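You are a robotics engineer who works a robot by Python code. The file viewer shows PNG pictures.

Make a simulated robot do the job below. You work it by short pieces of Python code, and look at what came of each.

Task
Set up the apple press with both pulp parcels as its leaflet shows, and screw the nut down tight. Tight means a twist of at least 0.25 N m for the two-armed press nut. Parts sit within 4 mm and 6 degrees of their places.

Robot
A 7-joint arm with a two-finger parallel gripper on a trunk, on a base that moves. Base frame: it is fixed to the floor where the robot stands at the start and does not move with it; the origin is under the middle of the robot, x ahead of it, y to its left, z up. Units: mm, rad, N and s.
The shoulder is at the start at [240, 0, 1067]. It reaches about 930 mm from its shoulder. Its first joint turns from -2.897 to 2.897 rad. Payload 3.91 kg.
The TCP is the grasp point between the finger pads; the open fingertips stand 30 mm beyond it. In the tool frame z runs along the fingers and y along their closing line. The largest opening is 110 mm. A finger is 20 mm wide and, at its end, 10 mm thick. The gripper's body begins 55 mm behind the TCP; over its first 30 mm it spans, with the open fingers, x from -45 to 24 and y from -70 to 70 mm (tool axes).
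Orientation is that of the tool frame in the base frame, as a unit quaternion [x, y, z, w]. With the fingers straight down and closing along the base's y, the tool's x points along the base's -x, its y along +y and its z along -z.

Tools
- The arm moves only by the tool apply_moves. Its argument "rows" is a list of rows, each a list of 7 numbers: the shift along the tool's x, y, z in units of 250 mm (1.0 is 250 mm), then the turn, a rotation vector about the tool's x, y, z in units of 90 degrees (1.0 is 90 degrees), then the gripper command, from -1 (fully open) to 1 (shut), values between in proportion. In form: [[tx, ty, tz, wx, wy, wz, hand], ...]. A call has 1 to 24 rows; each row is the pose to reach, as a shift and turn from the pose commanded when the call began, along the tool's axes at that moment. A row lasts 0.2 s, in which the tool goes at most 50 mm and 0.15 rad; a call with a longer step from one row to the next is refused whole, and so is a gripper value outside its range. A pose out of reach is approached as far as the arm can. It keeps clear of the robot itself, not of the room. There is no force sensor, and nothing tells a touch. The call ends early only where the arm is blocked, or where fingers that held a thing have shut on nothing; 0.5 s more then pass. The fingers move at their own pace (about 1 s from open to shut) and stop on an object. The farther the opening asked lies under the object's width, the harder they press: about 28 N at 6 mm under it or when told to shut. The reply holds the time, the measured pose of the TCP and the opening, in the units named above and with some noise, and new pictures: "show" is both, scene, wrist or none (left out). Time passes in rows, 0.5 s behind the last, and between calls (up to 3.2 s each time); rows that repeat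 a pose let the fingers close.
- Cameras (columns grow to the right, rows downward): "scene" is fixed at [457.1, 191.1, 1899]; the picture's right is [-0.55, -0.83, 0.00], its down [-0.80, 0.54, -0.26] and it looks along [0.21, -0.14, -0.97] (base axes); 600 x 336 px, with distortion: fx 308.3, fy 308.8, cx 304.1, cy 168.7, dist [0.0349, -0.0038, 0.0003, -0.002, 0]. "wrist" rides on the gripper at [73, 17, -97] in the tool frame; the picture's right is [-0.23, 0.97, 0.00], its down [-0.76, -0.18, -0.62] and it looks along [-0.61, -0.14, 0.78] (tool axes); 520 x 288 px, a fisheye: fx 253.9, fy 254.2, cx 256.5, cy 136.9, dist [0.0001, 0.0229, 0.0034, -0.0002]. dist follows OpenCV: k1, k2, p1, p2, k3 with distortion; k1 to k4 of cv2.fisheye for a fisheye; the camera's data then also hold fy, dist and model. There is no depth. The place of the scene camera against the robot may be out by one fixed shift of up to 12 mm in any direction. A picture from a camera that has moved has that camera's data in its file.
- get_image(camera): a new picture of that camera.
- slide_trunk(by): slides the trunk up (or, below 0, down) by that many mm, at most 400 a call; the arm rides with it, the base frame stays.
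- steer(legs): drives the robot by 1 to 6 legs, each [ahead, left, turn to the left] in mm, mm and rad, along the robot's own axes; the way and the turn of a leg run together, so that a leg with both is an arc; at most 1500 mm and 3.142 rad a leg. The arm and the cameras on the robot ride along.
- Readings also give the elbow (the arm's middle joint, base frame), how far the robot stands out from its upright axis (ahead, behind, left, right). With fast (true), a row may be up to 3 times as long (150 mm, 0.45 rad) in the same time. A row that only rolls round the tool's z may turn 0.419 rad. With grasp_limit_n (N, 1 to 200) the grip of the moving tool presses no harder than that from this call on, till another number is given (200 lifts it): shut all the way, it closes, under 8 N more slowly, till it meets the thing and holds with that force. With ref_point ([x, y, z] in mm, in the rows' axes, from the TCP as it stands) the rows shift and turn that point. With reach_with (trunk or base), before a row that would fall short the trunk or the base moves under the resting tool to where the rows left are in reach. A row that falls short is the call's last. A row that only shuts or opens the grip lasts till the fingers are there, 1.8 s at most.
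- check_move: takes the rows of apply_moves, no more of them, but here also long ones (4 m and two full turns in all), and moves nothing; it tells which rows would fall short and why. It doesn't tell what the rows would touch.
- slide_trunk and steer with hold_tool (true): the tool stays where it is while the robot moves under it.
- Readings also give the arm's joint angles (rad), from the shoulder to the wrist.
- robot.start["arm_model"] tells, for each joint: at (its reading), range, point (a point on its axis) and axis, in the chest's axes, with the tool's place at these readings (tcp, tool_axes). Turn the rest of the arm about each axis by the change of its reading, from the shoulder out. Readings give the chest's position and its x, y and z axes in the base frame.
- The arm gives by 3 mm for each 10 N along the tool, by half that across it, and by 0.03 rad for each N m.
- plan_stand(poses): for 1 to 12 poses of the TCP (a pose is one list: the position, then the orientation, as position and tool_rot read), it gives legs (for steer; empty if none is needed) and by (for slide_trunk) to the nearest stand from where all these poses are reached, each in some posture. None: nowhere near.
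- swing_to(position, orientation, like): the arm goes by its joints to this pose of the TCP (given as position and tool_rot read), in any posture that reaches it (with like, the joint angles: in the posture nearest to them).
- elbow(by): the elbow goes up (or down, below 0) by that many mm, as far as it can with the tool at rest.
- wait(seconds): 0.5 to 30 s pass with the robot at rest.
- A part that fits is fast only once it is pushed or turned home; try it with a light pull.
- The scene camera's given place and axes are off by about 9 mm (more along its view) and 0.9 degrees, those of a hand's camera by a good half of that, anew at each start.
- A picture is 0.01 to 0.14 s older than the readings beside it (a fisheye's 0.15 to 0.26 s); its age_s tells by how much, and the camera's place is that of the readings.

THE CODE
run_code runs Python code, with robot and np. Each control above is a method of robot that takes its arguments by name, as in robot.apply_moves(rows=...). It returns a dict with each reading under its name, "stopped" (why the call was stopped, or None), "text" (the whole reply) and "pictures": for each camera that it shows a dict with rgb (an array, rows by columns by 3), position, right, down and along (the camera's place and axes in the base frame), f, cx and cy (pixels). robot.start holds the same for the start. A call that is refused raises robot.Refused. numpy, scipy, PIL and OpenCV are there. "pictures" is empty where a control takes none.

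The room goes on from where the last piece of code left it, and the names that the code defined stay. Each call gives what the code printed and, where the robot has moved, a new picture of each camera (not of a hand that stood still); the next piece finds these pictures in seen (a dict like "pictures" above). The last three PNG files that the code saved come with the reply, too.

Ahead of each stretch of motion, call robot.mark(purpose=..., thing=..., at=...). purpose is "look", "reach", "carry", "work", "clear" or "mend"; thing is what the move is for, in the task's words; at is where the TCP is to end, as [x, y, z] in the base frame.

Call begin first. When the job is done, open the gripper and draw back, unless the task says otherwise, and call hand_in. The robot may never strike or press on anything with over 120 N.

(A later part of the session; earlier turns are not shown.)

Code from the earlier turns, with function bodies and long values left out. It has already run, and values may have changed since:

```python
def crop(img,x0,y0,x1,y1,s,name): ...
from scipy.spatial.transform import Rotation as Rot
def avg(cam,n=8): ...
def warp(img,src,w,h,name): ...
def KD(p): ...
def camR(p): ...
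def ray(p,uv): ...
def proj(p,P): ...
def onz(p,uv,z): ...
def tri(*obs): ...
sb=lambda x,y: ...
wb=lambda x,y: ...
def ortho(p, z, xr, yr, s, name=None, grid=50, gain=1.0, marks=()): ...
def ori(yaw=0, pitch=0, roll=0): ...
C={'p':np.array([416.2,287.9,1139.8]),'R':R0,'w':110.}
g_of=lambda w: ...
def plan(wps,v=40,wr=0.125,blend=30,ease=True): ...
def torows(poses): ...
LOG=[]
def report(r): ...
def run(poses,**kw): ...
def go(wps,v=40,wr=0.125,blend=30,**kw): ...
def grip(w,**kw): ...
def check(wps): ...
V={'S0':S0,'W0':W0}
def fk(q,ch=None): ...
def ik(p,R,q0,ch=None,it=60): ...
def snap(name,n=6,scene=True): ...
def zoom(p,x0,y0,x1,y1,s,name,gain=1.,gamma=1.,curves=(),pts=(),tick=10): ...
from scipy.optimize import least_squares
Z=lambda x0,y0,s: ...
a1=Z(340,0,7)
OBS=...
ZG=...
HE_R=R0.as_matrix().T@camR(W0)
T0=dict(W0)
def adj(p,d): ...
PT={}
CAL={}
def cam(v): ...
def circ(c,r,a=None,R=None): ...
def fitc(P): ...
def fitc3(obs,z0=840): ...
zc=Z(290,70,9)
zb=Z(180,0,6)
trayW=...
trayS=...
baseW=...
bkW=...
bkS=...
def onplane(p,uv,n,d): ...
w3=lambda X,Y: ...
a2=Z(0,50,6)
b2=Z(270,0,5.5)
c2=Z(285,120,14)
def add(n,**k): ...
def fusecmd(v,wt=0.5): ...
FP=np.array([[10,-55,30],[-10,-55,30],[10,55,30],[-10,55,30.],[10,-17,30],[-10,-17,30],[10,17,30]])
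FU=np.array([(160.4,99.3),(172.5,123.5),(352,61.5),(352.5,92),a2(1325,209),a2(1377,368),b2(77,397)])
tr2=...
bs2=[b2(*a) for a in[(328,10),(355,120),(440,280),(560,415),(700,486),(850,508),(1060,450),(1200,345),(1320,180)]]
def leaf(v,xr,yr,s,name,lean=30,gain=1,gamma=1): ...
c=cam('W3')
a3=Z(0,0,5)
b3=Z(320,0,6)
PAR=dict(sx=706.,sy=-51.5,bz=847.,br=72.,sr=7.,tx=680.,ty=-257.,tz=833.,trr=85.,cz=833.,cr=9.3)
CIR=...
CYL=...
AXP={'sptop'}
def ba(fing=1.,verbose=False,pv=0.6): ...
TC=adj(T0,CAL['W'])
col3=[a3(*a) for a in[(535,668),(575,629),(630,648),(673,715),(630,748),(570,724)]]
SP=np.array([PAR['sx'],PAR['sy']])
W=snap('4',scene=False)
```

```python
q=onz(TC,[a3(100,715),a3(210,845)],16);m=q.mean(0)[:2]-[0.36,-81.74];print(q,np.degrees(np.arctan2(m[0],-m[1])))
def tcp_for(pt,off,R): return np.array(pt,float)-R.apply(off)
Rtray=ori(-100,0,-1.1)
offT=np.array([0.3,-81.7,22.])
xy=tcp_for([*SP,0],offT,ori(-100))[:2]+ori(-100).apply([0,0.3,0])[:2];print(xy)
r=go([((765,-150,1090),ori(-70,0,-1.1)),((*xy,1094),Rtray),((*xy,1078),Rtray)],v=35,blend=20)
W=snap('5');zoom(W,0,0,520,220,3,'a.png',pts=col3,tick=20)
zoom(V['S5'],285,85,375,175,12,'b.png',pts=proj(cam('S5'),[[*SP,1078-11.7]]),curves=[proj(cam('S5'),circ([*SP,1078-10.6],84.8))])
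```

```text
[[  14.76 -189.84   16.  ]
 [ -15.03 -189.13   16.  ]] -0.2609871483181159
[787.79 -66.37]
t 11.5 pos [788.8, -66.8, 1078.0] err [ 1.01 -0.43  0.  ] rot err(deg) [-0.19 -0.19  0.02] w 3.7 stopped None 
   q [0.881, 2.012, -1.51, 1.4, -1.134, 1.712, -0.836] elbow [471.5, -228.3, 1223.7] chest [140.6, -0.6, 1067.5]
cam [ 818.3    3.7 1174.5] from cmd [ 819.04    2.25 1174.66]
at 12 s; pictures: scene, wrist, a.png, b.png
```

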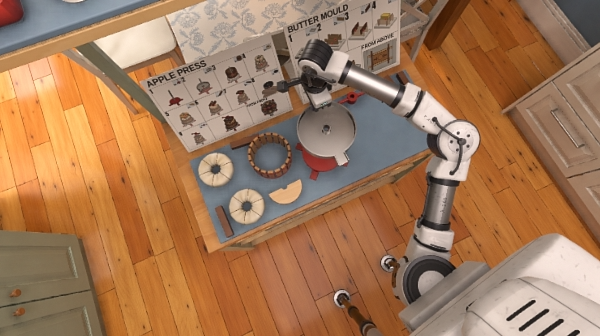

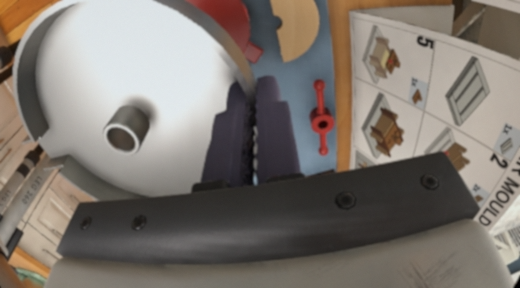

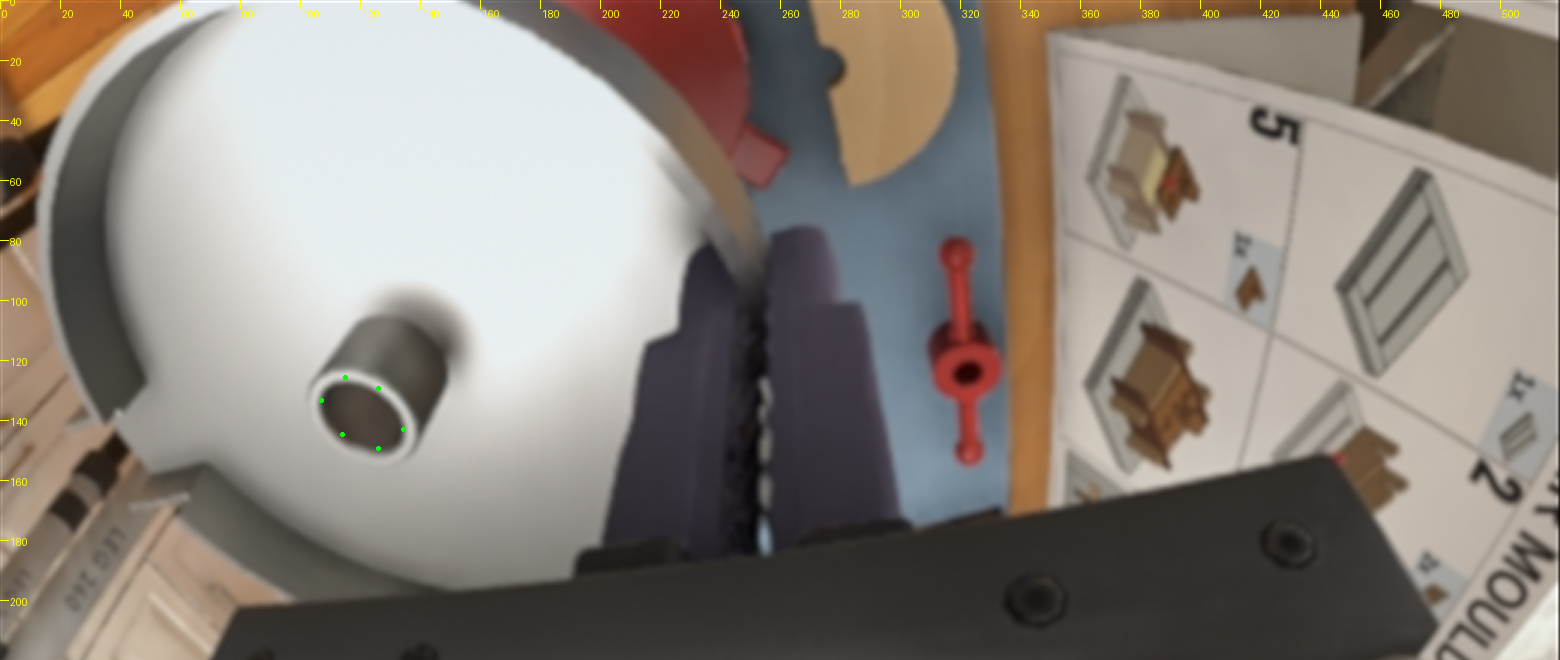

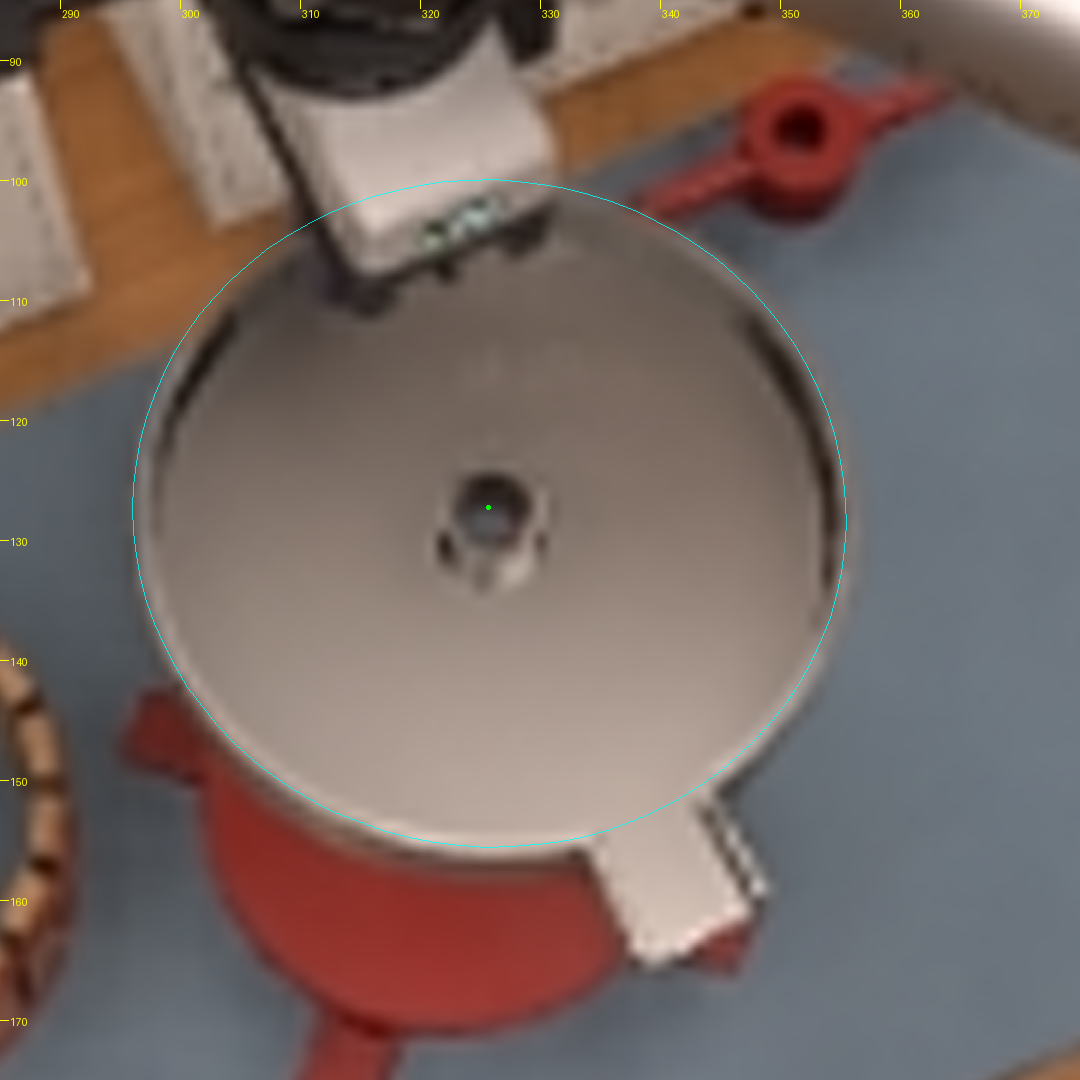

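```python
fusecmd('W4');fusecmd('W5')
zoom(V['W5'],230,0,380,165,7,'a.png',pts=proj(cam('W5'),[PT[k] for k in PT]));zoom(V['W4'],270,0,520,130,6,'b.png',pts=proj(cam('W4'),[PT[k] for k in PT]))
```

```text
at 12 s; pictures: a.png, b.png
```

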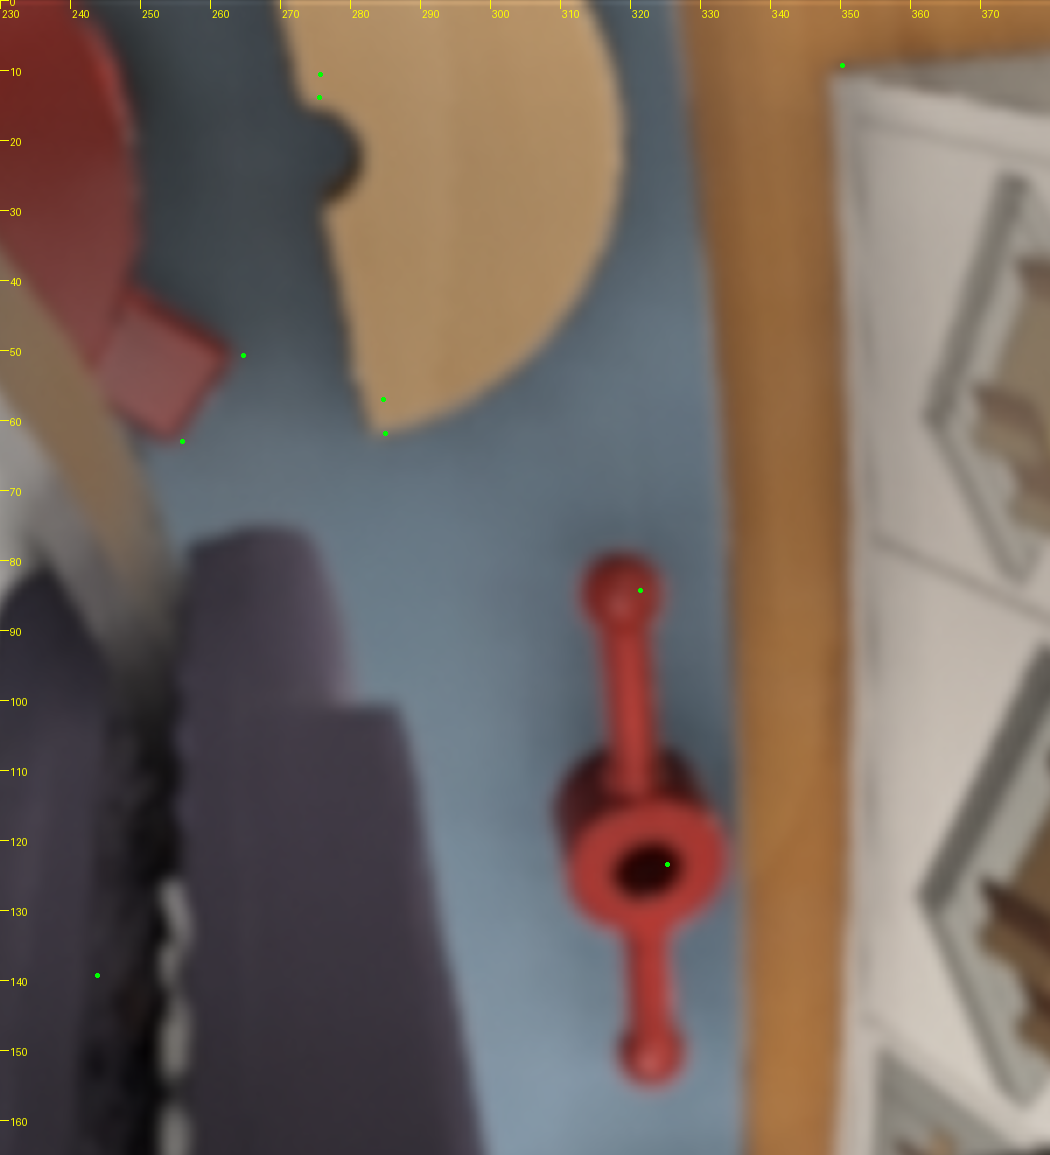

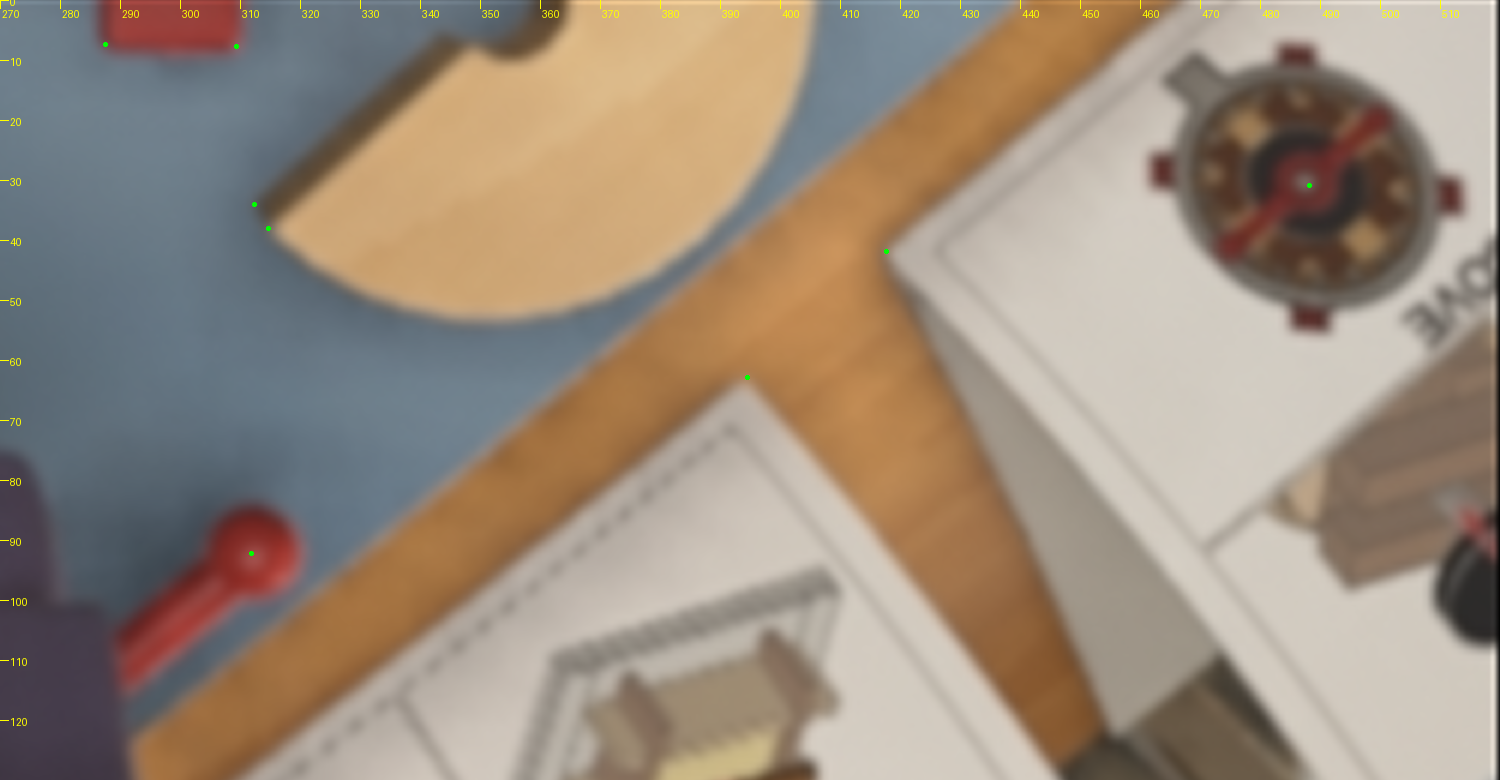

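```python
a5=Z(230,0,7);b4=Z(270,0,6)
add('legFR1',W5=a5(230,357),W4=b4(241,53));add('legFR2',W5=a5(170,443),W4=b4(104,51));add('h2R',W5=a5(370,437),W4=b4(269,230));add('h2Rb',W4=b4(254,204));add('h2nL',W5=a5(302,107))
add('ballL',W5=a5(622,594),W4=b4(254,551));add('nut',W5=a5(647,870));add('ballR',W5=a5(651,1053),S=zc(703,181));add('butBL',W5=a5(829,73),W4=b4(745,379));add('leafBR',W4=b4(885,252));add('above',W4=b4(1305,182))
ZG['ballL']=ZG['ballR']='ball'
ba()
print(PT['nut'],PT['ballL'],PT['ballR'])
for v in('W1','W2','W3','W4','W5'):
    r=V[v]['r'];x,M,_,_=fk(r['joint angles'],[140,0,1067.5]);cR=V[v]['cmd']['R']
    print(v,'fk-cmd',x-V[v]['cmd']['p'],'rot fk',np.degrees((Rot.from_matrix(M)*cR.inv()).as_rotvec()),'read',np.degrees((Rot.from_quat(r['tool_rot'])*cR.inv()).as_rotvec()),'cam',np.degrees((Rot.from_matrix(camR(V[v]['raw'])@HE_R.T)*cR.inv()).as_rotvec()))
TC=adj(T0,CAL['W']);print('collar in tool',fitc(onz(TC,col3,V['W3']['tcp'][2]-PAR['cz'])))
s5=Z(285,85,12);print('collar by scene',onz(cam('S5'),s5(492,510),1066.3))
```

```text
scene [ 2.66 -3.76 10.89 -0.27 -0.15  0.69] wrist [-0.14  1.59  5.71 -0.77  0.44 -0.73] sd [0.37 0.41 0.76 0.12 0.11 0.14] cost 89.13262402713988 266
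{'sx': (706.3, 0.6), 'sy': (-51.5, 0.5), 'bz': (849.6, 1.0), 'br': (71.0, 0.3), 'sr': (7.5, 0.2), 'tx': (679.8, 0.7), 'ty': (-255.1, 0.9), 'tz': (835.9, 1.3), 'trr': (84.6, 0.5), 'cz': (834.9, 1.3), 'cr': (9.3, 0.3)}
{'ball': 827.4, 'blk': 833.1, 'half': 827.4, 'leaf': 803.1, 'leg': 816.3, 'mat': 810.1, 'sp': 830.6} top [ 706.36  -51.42 1036.41]
finger res [ 0.18 -0.94  0.84  1.35 -0.77 -0.23 -0.64  0.75  0.29 -0.76  1.32  2.14 -1.43 -0.2 ]
W1 tcp-cmd [-0.12  0.08 -0.29] tcp-read [ 0.58  1.08 -0.39] rot-cmd [0.26 0.11 0.16]
W2 tcp-cmd [-0.35 -0.17 -0.02] tcp-read [-0.15 -0.07  0.68] rot-cmd [-0.03 -0.03 -0.08]
W3 tcp-cmd [0.13 1.35 1.25] tcp-read [-0.27  0.45 -1.35] rot-cmd [-0.06  0.   -0.11]
W4 tcp-cmd [-0.05  0.33 -0.95] tcp-read [-0.15  0.63 -0.65] rot-cmd [ 0.25 -0.23  0.03]
W5 tcp-cmd [ 1.44  0.16 -0.  ] tcp-read [ 0.43  0.6  -0.  ] rot-cmd [-0.2  -0.31  0.15]
[ 821.97 -270.87  837.65] [ 834.52 -202.38  827.36] [ 809.65 -340.08  827.36]
W1 fk-cmd [-0.28 -1.28  0.26] rot fk [0.26 0.09 0.04] read [0.24 0.09 0.07] cam [0.12 0.12 0.11]
W2 fk-cmd [-0.26 -0.66 -0.09] rot fk [-0.02  0.04 -0.01] read [ 0.    0.   -0.01] cam [ 0.04  0.08 -0.05]
W3 fk-cmd [-0.08  0.09  1.85] rot fk [-0.04  0.06 -0.2 ] read [-0.02 -0.11 -0.15] cam [-0.04  0.05 -0.17]
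W4 fk-cmd [0.1  0.34 0.07] rot fk [ 0.23 -0.15  0.19] read [ 0.23 -0.34  0.08] cam [ 0.21 -0.17  0.11]
W5 fk-cmd [0.47 0.   0.28] rot fk [-0.18 -0.12  0.08] read [-0.19 -0.19  0.02] cam [-0.14 -0.18  0.09]
collar in tool [  0.77 -81.38   9.05   0.22]
collar by scene [[ 705.79  -51.99 1066.3 ]]
at 12 s; pictures: none, as the robot has not moved
```

```python
SP=np.array([PAR['sx'],PAR['sy']]);xy=np.array([786.7,-66.2])
r=go([((*xy,1075),None),((*xy,1056),None)],v=6,blend=2)
W=snap('6',scene=False);zoom(W,0,0,280,215,4,'a.png',pts=col3,tick=20)
```

```text
t 13.0 pos [786.5, -66.2, 1056.8] err [-0.2  0.   0.8] rot err(deg) [-0.19 -0.19  0.02] w 3.7 stopped None 
   q [0.894, 1.988, -1.525, 1.443, -1.152, 1.677, -0.819] elbow [471.7, -231.8, 1213.2] chest [140.8, -0.6, 1067.5]
cam [ 817.6    3.8 1153.2] from cmd [ 817.95    2.42 1152.66]
at 13 s; pictures: scene, wrist, a.png
```

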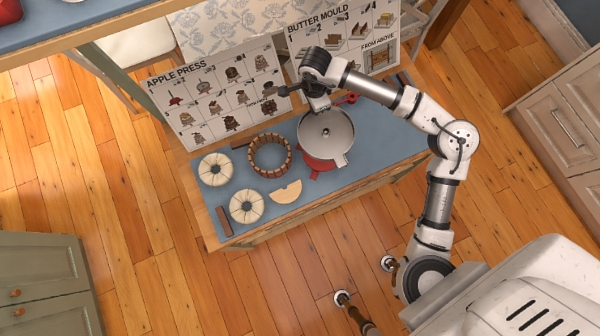

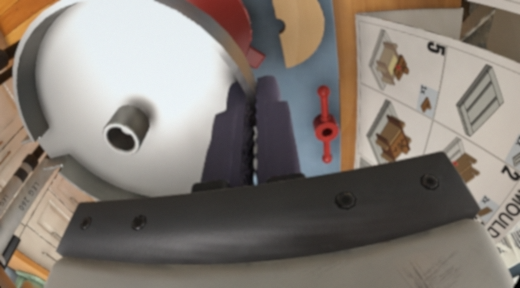

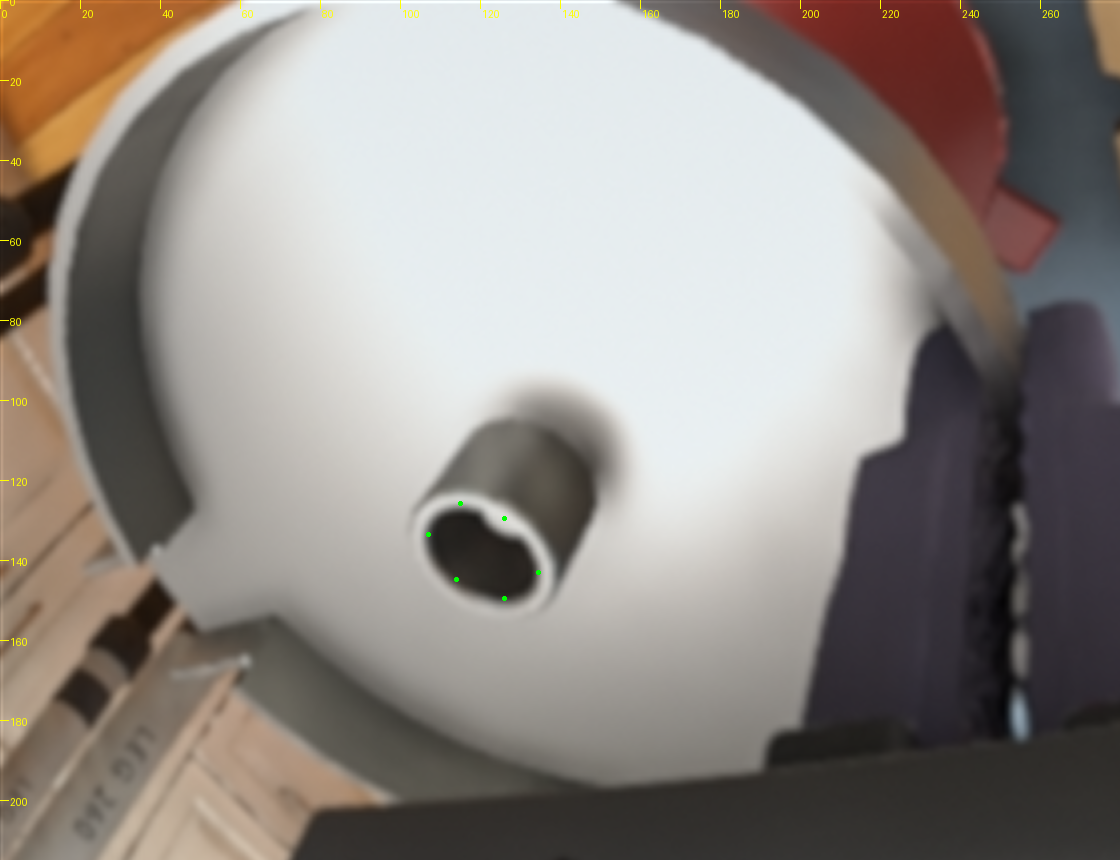

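```python
ps=plan([((*xy,889),None)],v=28)+[(np.array([*xy,z]),C['R'],0) for z in(886.5,885.3)]
r=run(ps)
W=snap('7');fusecmd('W7');c=cam('W7')
zoom(W,0,0,520,220,3,'a.png',pts=col3,tick=20,curves=[proj(c,circ([*SP,849.6+25.8],84.6)),proj(c,circ([*SP,849.6+24.8],12.4))])
zoom(V['S7'],280,100,370,190,10,'b.png',curves=[proj(cam('S7'),circ([*SP,849.6+25.8],84.6))],pts=proj(cam('S7'),[PT[k] for k in PT if k[:3] in('leg','spt')]))
```

```text
t 15.5 pos [788.0, -65.5, 886.8] err [1.3 0.7 1.5] rot err(deg) [-0.03 -0.2   0.02] w 3.7 stopped None 
   q [0.904, 1.778, -1.716, 1.59, -1.354, 1.438, -0.745] elbow [485.7, -257.2, 1138.3] chest [140.6, -0.6, 1067.5]
cam [817.7   3.  982.7] from cmd [817.95   2.42 981.96]
at 16 s; pictures: scene, wrist, a.png, b.png
```

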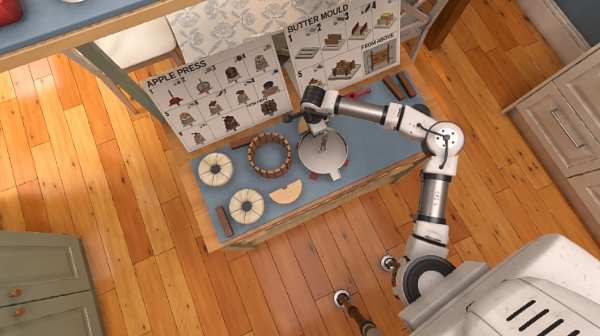

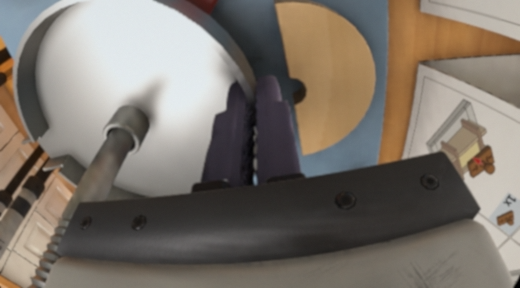

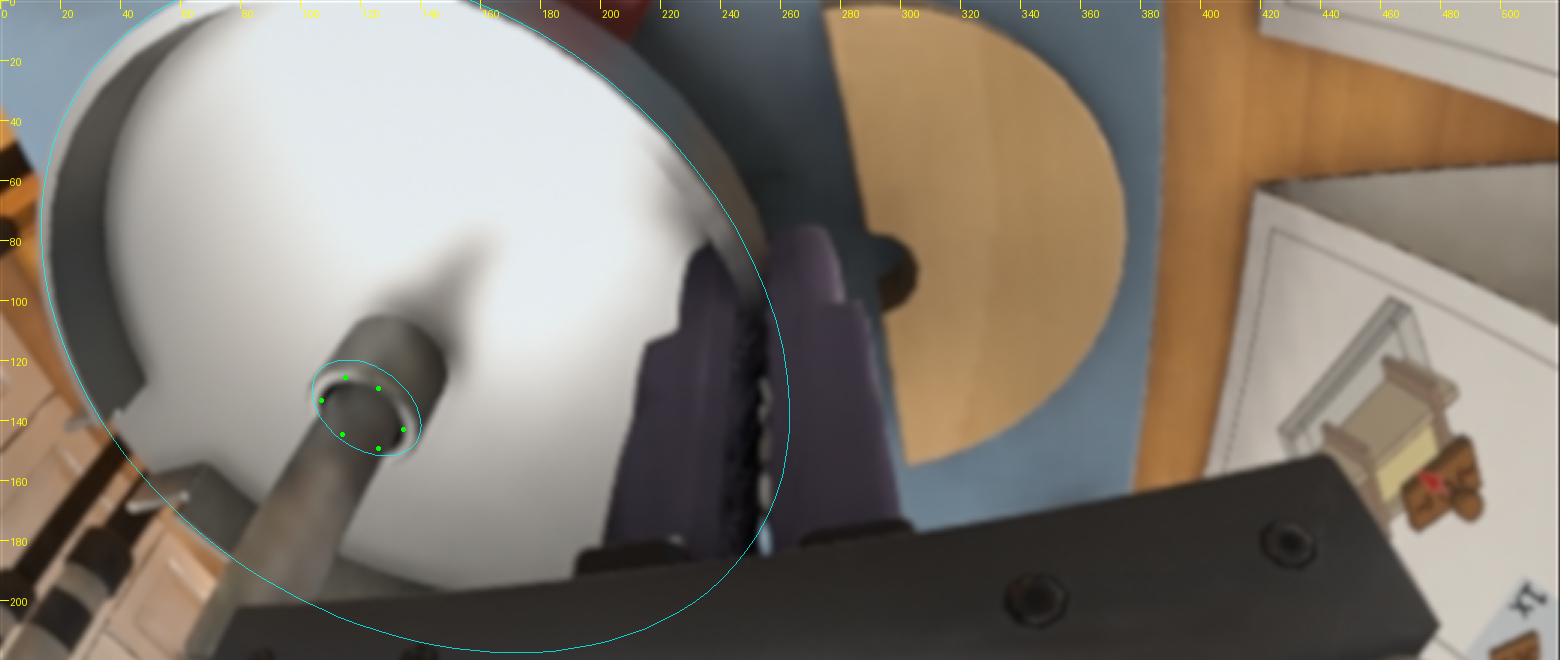

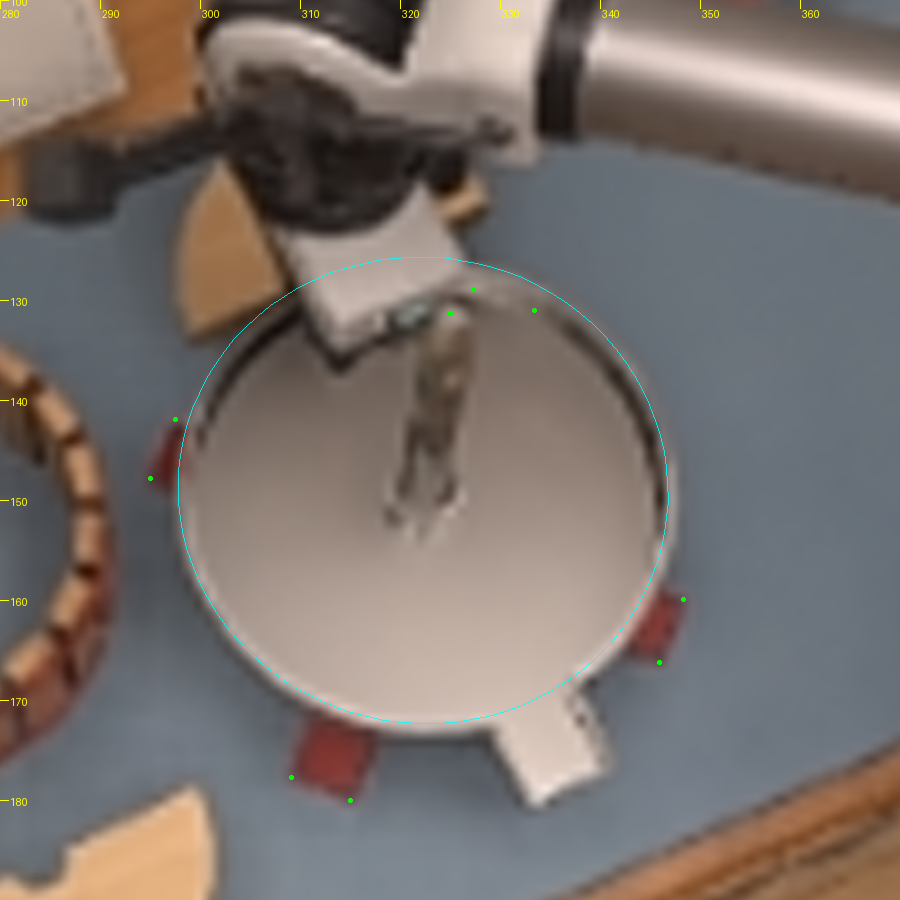

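```python
bk=fitc3([('W1',bkW),('S0',bkS)],880);print(bk)
for v,u in(('W1',bkW),('S0',bkS)):
    q=onz(cam(v),u,bk[2])-bk[:3];an=np.degrees(np.arctan2(q[:,1],q[:,0]));print(np.sort(an),np.degrees(np.angle(np.exp(1j*np.radians(an)*18).mean()))/18)
print('inner',fitc(onz(cam('W1'),[zb(*a) for a in[(1243,298),(1157,297),(1068,328),(995,383),(941,460),(914,547),(922,624),(958,686),(1013,729),(1084,745)]]+[a1(*a) for a in[(410,385),(470,450),(497,532),(488,620)]],bk[2])))
dirv=lambda a:np.array([np.cos(np.radians(a)),np.sin(np.radians(a)),0])
Rb=ori(-100,-30);gp=np.r_[bk[:2],bk[2]-16]+67.8*dirv(-10);t=tcp_for(gp,[0,0,15],Rb);t2=tcp_for(np.r_[SP,bk[2]-16+43]+67.8*dirv(-10),[0,0,15],Rb);print(t,t2)
r=check([((790,-66,930),ori(-100)),(t+[0,0,60],Rb),(t,Rb),(t+[0,0,243],Rb),(t2+[0,0,200],Rb),(t2,Rb)])
```

```text
[791.92 109.08 897.71  67.55   0.57]
[-168.9  -149.49 -129.18 -108.54  -88.51  -68.32  -47.86  -28.15   69.61   89.12  109.05  129.6   149.67  170.4 ] -9.38974653119677
[-169.94 -148.52 -127.76 -107.6   -87.07  -67.83  -48.86  -29.24   -9.26   10.83   31.     51.29   70.59   90.94  111.2   130.82  150.28  169.83] -8.85567878830916
inner [793.02 109.11  63.43   0.37]
[857.39  89.92 894.7 ] [771.79 -70.65 937.7 ]
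every row is in reach
at 16 s; pictures: scene, wrist
```

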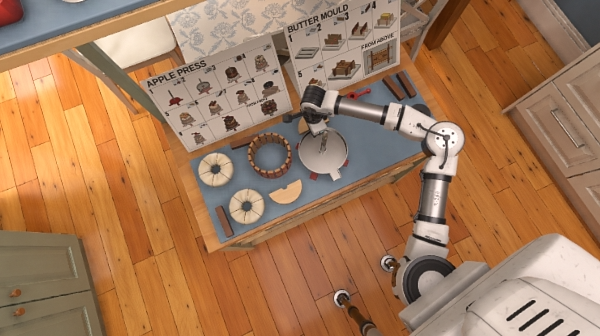

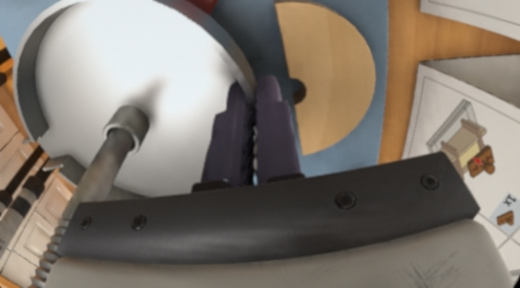

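```python
def clear(r):
    w=np.array(r['position'])+Rot.from_quat(r['tool_rot']).apply([0,0,-205]);e=np.array(r['elbow']);t=np.r_[SP,1036];u=np.clip((t-e)@(w-e)/((w-e)@(w-e)),0,1);print('forearm axis to spindle top',np.linalg.norm(e+u*(w-e)-t),e+u*(w-e)-t,'wrist',w)
robot.mark(purpose='clear',thing='juice tray',at=[790,-66,925])
grip(22)
Rb=ori(-99.2,-30);gp=np.r_[792.3,109.1,bk[2]-16]+67.8*dirv(-9.2);t=tcp_for(gp,[0,0,15],Rb)
robot.mark(purpose='reach',thing='slatted basket of the apple press',at=list(map(float,t)))
r=go([((788,-66,932),ori(-100),22),((835,20,955),ori(-99.5,-20),40),(t+[0,0,50],Rb,40)],v=40,blend=20);clear(r)
W=snap('8');fusecmd('W8');c=cam('W8')
zoom(W,0,0,520,220,3,'a.png',tick=20,curves=[proj(c,circ([792.3,109.1,bk[2]],x)) for x in(63.5,71.5)],pts=proj(c,[PT[k] for k in PT]))
```

```text
t 16.3 pos [788.2, -65.6, 886.6] err [1.5 0.6 1.3] rot err(deg) [-0.03 -0.2   0.02] w 21.8 stopped None 
   q [0.904, 1.777, -1.716, 1.588, -1.354, 1.438, -0.745] elbow [485.7, -257.2, 1138.3] chest [140.4, -0.6, 1067.5]
t 18.4 pos [858.3, 91.2, 944.9] err [0.27 0.34 0.2 ] rot err(deg) [-0.19 -0.17  0.17] w 39.1 stopped None 
   q [0.696, 1.632, -1.499, 1.36, -1.169, 1.272, -0.784] elbow [537.9, -203.2, 1090.6] chest [140.4, -0.6, 1067.5]
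forearm axis to spindle top 83.09972055518834 [ 14.53 -35.03  73.94] wrist [ 841.69   -9.45 1122.72]
cam [ 876.2  103.8 1064.7] from cmd [ 877.16  102.67 1065.2 ]
at 18 s; pictures: scene, wrist, a.png
```

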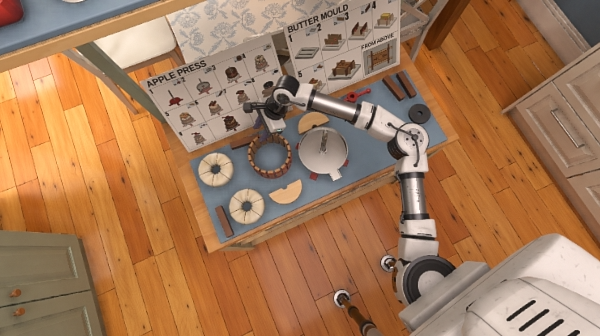

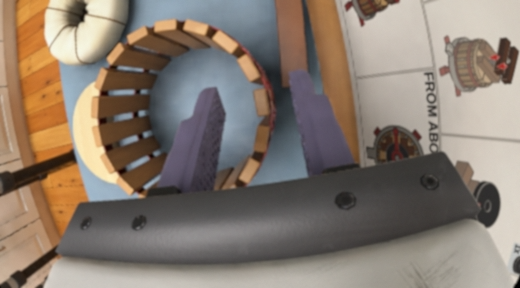

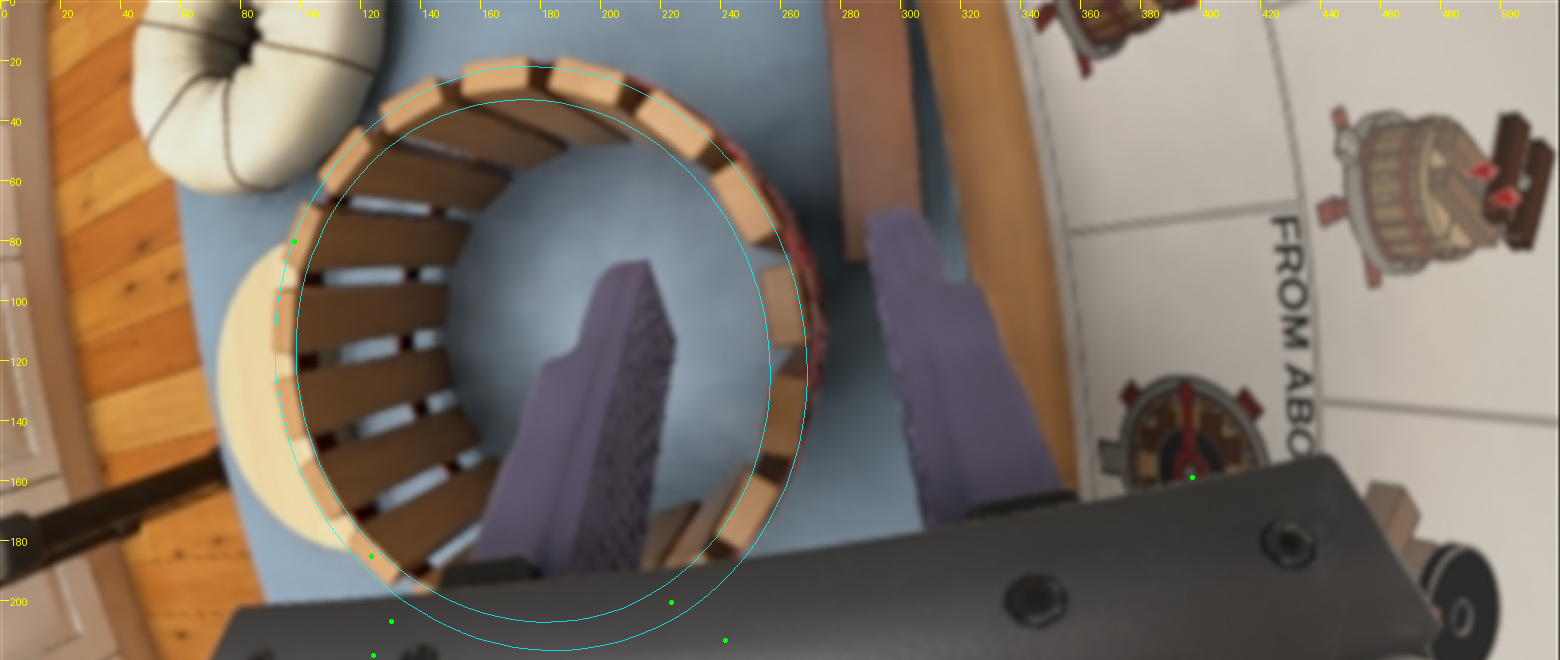

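```python
zoom(V['W8'],80,5,300,205,6,'a.png');leaf('W8',(205,420),(80,200),7,'b.png',gamma=0.8)
zoom(V['S8'],260,60,440,200,7,'c.png')
```

```text
at 18 s; pictures: a.png, b.png, c.png
```

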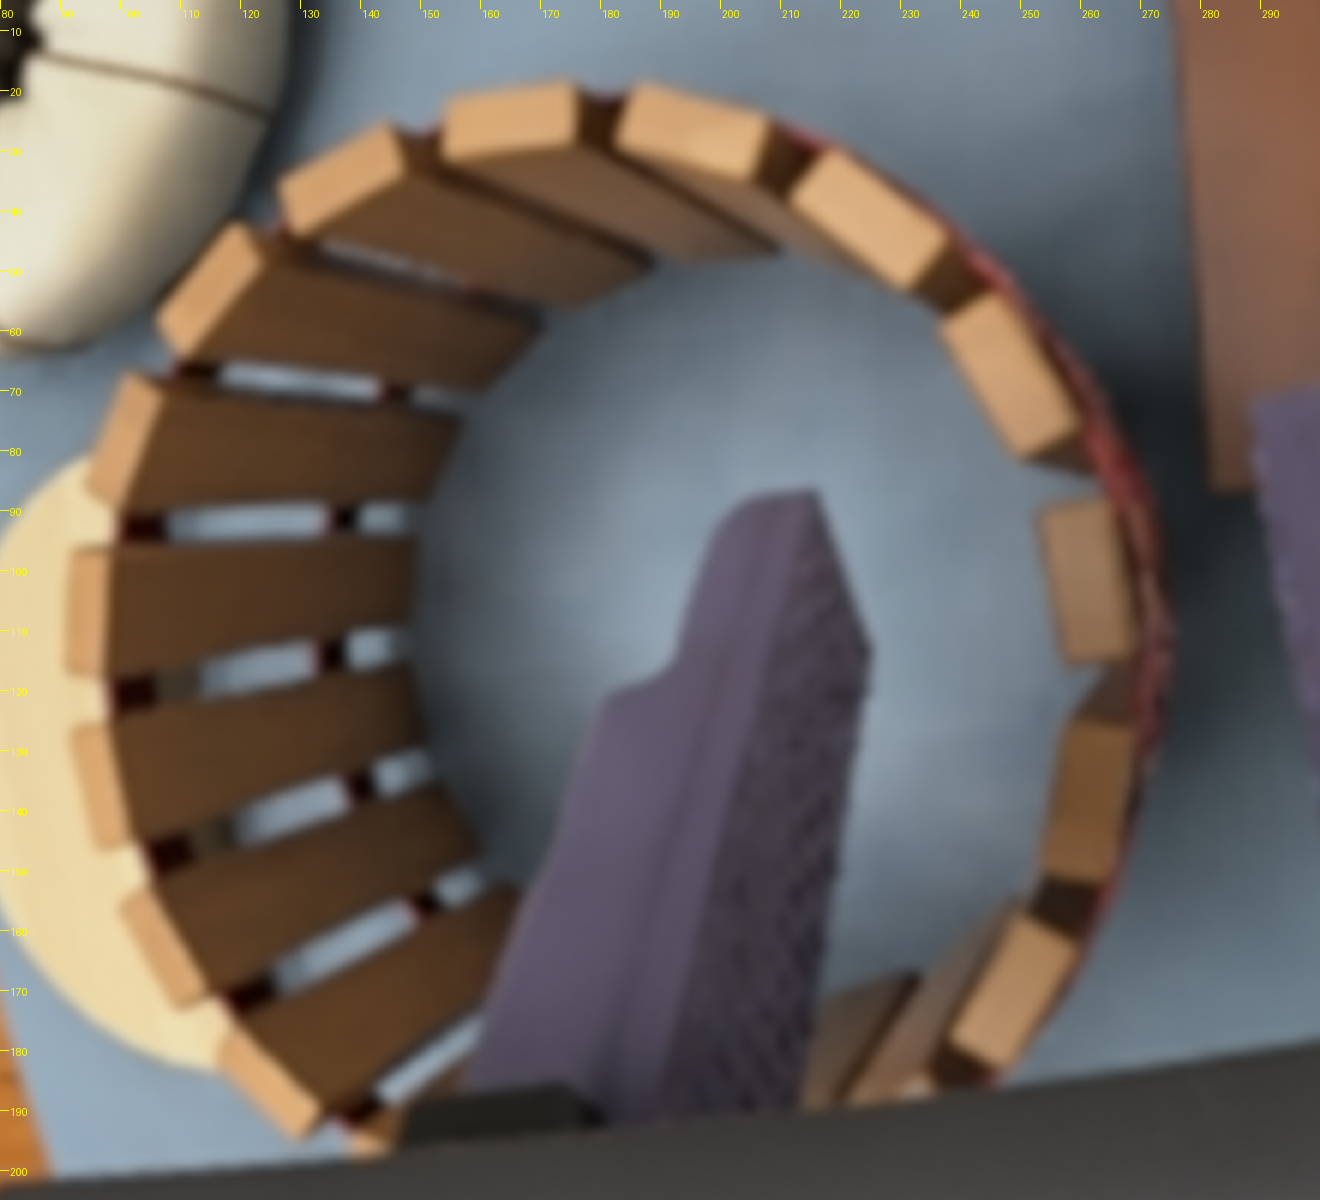

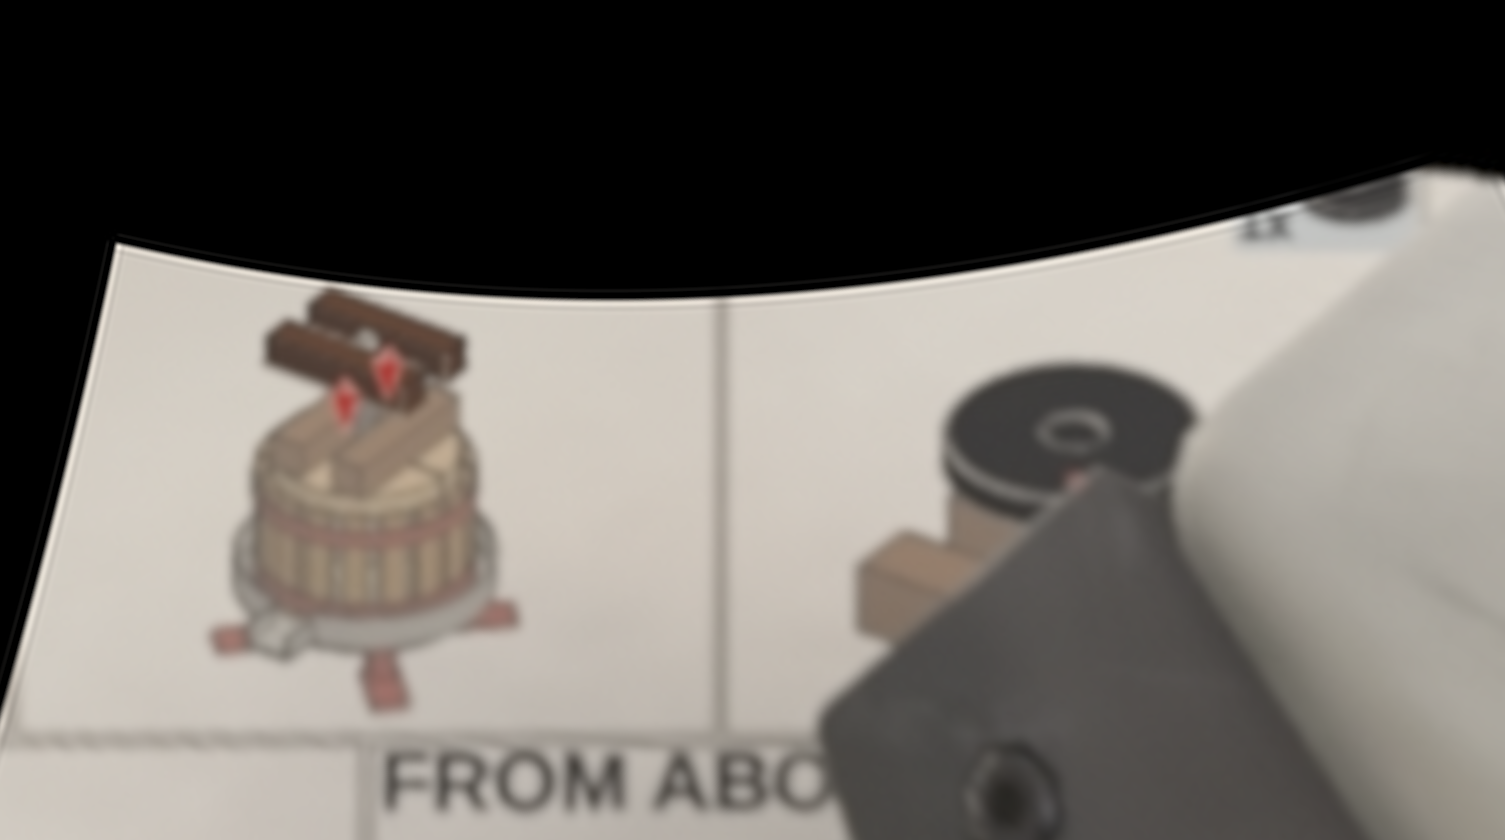

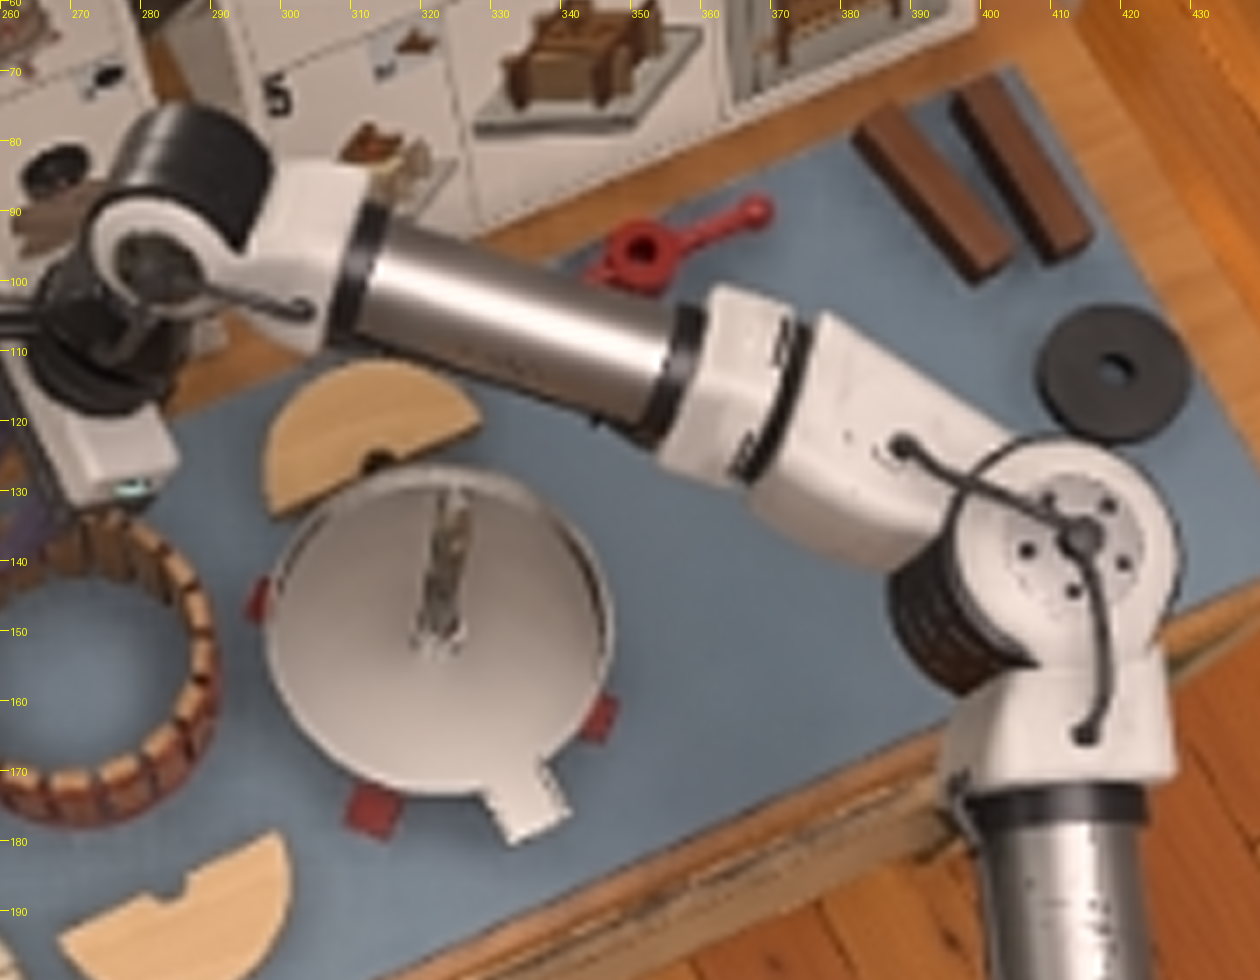

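```python
a8=Z(80,5,6)
bk8=[a8(*a) for a in[(1013,993),(1087,800),(1085,581),(1010,377),(869,219),(692,131),(509,122),(341,180),(210,292),(124,443),(88,612),(105,786),(163,950),(268,1084)]]
for v,u in(('W1',bkW),('S0',bkS),('W8',bk8)):
    q=onz(cam(v),u,bk[2])-bk[:3];k=np.round((np.degrees(np.arctan2(q[:,1],q[:,0]))+9.2)/20).astype(int)%18
    for i,uv in zip(k,u):
        if i%2==0: add('slat%d'%i,**{('S' if v=='S0' else v):uv});ZG['slat%d'%i]='bk'
add('above',W8=(1190/3,473/3))
ba()
Q=np.array([PT[k] for k in PT if k[:4]=='slat']);BZ=Q[:,2].mean();Q=onz(cam('W8'),bk8,BZ);bc=fitc(Q);q=Q[:,:2]-bc[:2];ph=np.degrees(np.angle(np.exp(1j*np.arctan2(q[:,1],q[:,0])*18).mean()))/18;print(bc,BZ,ph)
print('inner',fitc(onz(cam('W8'),[a8(*a) for a in[(985,978),(1050,797),(1051,586),(980,395),(848,245),(686,160),(510,152),(352,201),(228,312),(141,452),(108,612),(124,785),(183,943),(283,1067)]],BZ)))
print('bottom',fitc(onz(cam('W8'),[a8(*a) for a in[(720,258),(605,290),(510,360),(445,460),(416,582),(420,707),(457,824)]],810)))
```

```text
scene [ 1.65 -3.37  9.72 -0.27 -0.13  0.64] wrist [-0.06  1.53  5.76 -0.77  0.48 -0.78] sd [0.36 0.39 0.73 0.11 0.1  0.12] cost 125.80733163244427 296
matNR [ 492.37 -467.24  809.99] [1.2  1.75 1.12] {'W1': 0.4, 'S': 0.4, 'W0': 1.1}
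slat14 [798.76  41.85 893.  ] [1.31 0.82 1.48] {'W1': 1.2, 'S': 0.5}
slat6 [769.05 173.98 895.5 ] [0.84 0.7  1.11] {'W1': 1.1, 'S': 0.4, 'W8': 0.3}
{'sx': (706.2, 0.5), 'sy': (-51.1, 0.4), 'bz': (849.4, 1.0), 'br': (71.1, 0.2), 'sr': (7.5, 0.2), 'tx': (679.9, 0.7), 'ty': (-254.9, 0.9), 'tz': (835.8, 1.3), 'trr': (84.6, 0.5), 'cz': (834.8, 1.3), 'cr': (9.3, 0.3)}
{'ball': 827.3, 'bk': 894.9, 'blk': 833.0, 'half': 827.3, 'leaf': 803.0, 'leg': 816.2, 'mat': 810.1, 'sp': 830.6} top [ 706.29  -51.06 1036.17]
finger res [-0.14 -0.96  0.51  1.35 -1.   -0.09 -0.88  0.9  -0.02 -0.72  1.    2.19 -1.7  -0.11]
W1 tcp-cmd [-0.55  0.31 -0.23] tcp-read [ 0.15  1.31 -0.33] rot-cmd [0.24 0.11 0.18]
W2 tcp-cmd [-0.45 -0.05  0.01] tcp-read [-0.25  0.05  0.71] rot-cmd [-0.03 -0.02 -0.09]
W3 tcp-cmd [0.05 1.46 1.24] tcp-read [-0.35  0.56 -1.36] rot-cmd [-0.07  0.01 -0.11]
W4 tcp-cmd [-0.15  0.46 -0.93] tcp-read [-0.25  0.76 -0.63] rot-cmd [ 0.28 -0.23  0.03]
W5 tcp-cmd [ 1.32  0.4  -0.04] tcp-read [ 0.31  0.83 -0.04] rot-cmd [-0.17 -0.3   0.14]
W8 tcp-cmd [ 0.43 -0.33 -1.09] tcp-read [ 0.16 -0.68 -1.29] rot-cmd [-0.28 -0.19  0.14]
[792.89 110.48  68.26   0.22] 894.9497239059419 -9.170028272069835
inner [792.94 110.64  64.48   0.25]
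bottom [794.8  108.94  66.58   0.64]
at 18 s; pictures: none, as the robot has not moved
```

```python
SP=np.array([PAR['sx'],PAR['sy']]);BZ=895.7
gp=np.r_[792.9,110.5,BZ-17]+68.5*dirv(-9.2);t=tcp_for(gp,[0,0,15],Rb)
robot.mark(purpose='reach',thing='slatted basket of the apple press',at=list(map(float,t)))
r=robot.slide_trunk(by=95,hold_tool=True);LOG.append((dict(C),r));report(r);clear(r);print(r['text'])
print(fk(r['joint angles'],r['chest position'])[0]-C['p'])
```

```text
t 20.5 pos [859.2, 90.7, 944.6] err [ 1.17 -0.16 -0.1 ] rot err(deg) [0.02 0.19 0.02] w 39.1 stopped None 
   q [0.696, 1.518, -1.611, 1.356, -1.23, 1.15, -0.84] elbow [539.5, -204.7, 1142.3] chest [139.8, -0.6, 1162.5]
forearm axis to spindle top 101.7345570058318 [ 25.75 -30.61  93.54] wrist [ 843.44  -10.55 1122.15]
clock: 20.5
position: [859.2, 90.7, 944.6]
tool_rot: [0.736, 0.626, 0.196, -0.169]
gripper_width: 39.1
joint angles: [0.696, 1.518, -1.611, 1.356, -1.23, 1.15, -0.84]
elbow: [539.5, -204.7, 1142.3]
trunk travel left (down, up): [-677.0, 5.0]
robot x, y, heading: [-0.6, 1.0, -0.0]
stands out: [913.0, 340.0, 340.0, 340.0]
chest position: [139.8, -0.6, 1162.5]
chest axes: [[1.0, 0.0, 0.0003], [0.0, 1.0, 0.0], [-0.0003, 0.0, 1.0]]
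[ 1.27 -0.31  0.15]
at 20 s; pictures: scene, wrist
```

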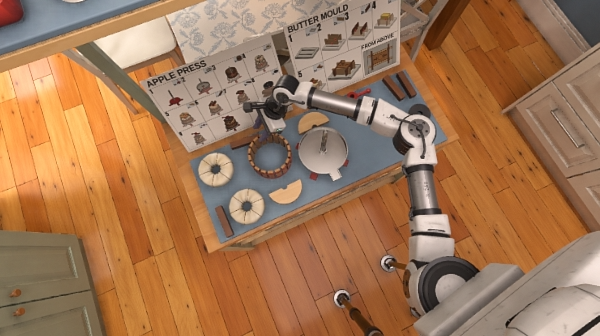

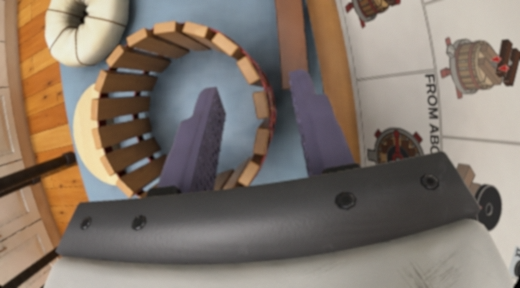

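```python
ps=plan([(t,Rb,26)],v=22)
r=run(ps+[(ps[-1][0],ps[-1][1],0)]);clear(r)
W=snap('9',scene=False);fusecmd('W9');c=cam('W9')
slats=lambda c0,z,ph,r=68.1:circ([c0[0],c0[1],z],r,np.arange(18)*20+ph)
zoom(W,0,0,520,220,3,'a.png',tick=20,pts=proj(c,slats([792.9,110.5],BZ,-9.2)))
```

```text
t 22.3 pos [861.4, 92.2, 891.8] err [2.08 0.06 0.11] rot err(deg) [0.02 0.15 0.17] w 11.6 stopped None 
   q [0.682, 1.447, -1.658, 1.321, -1.271, 1.094, -0.881] elbow [538.8, -196.7, 1112.9] chest [140.0, -0.6, 1162.2]
forearm axis to spindle top 62.17696936516562 [ 24.37 -28.34  49.69] wrist [ 845.79   -9.08 1069.35]
cam [ 880.5  103.6 1012. ] from cmd [ 878.45  103.96 1012.19]
at 22 s; pictures: scene, wrist, a.png
```

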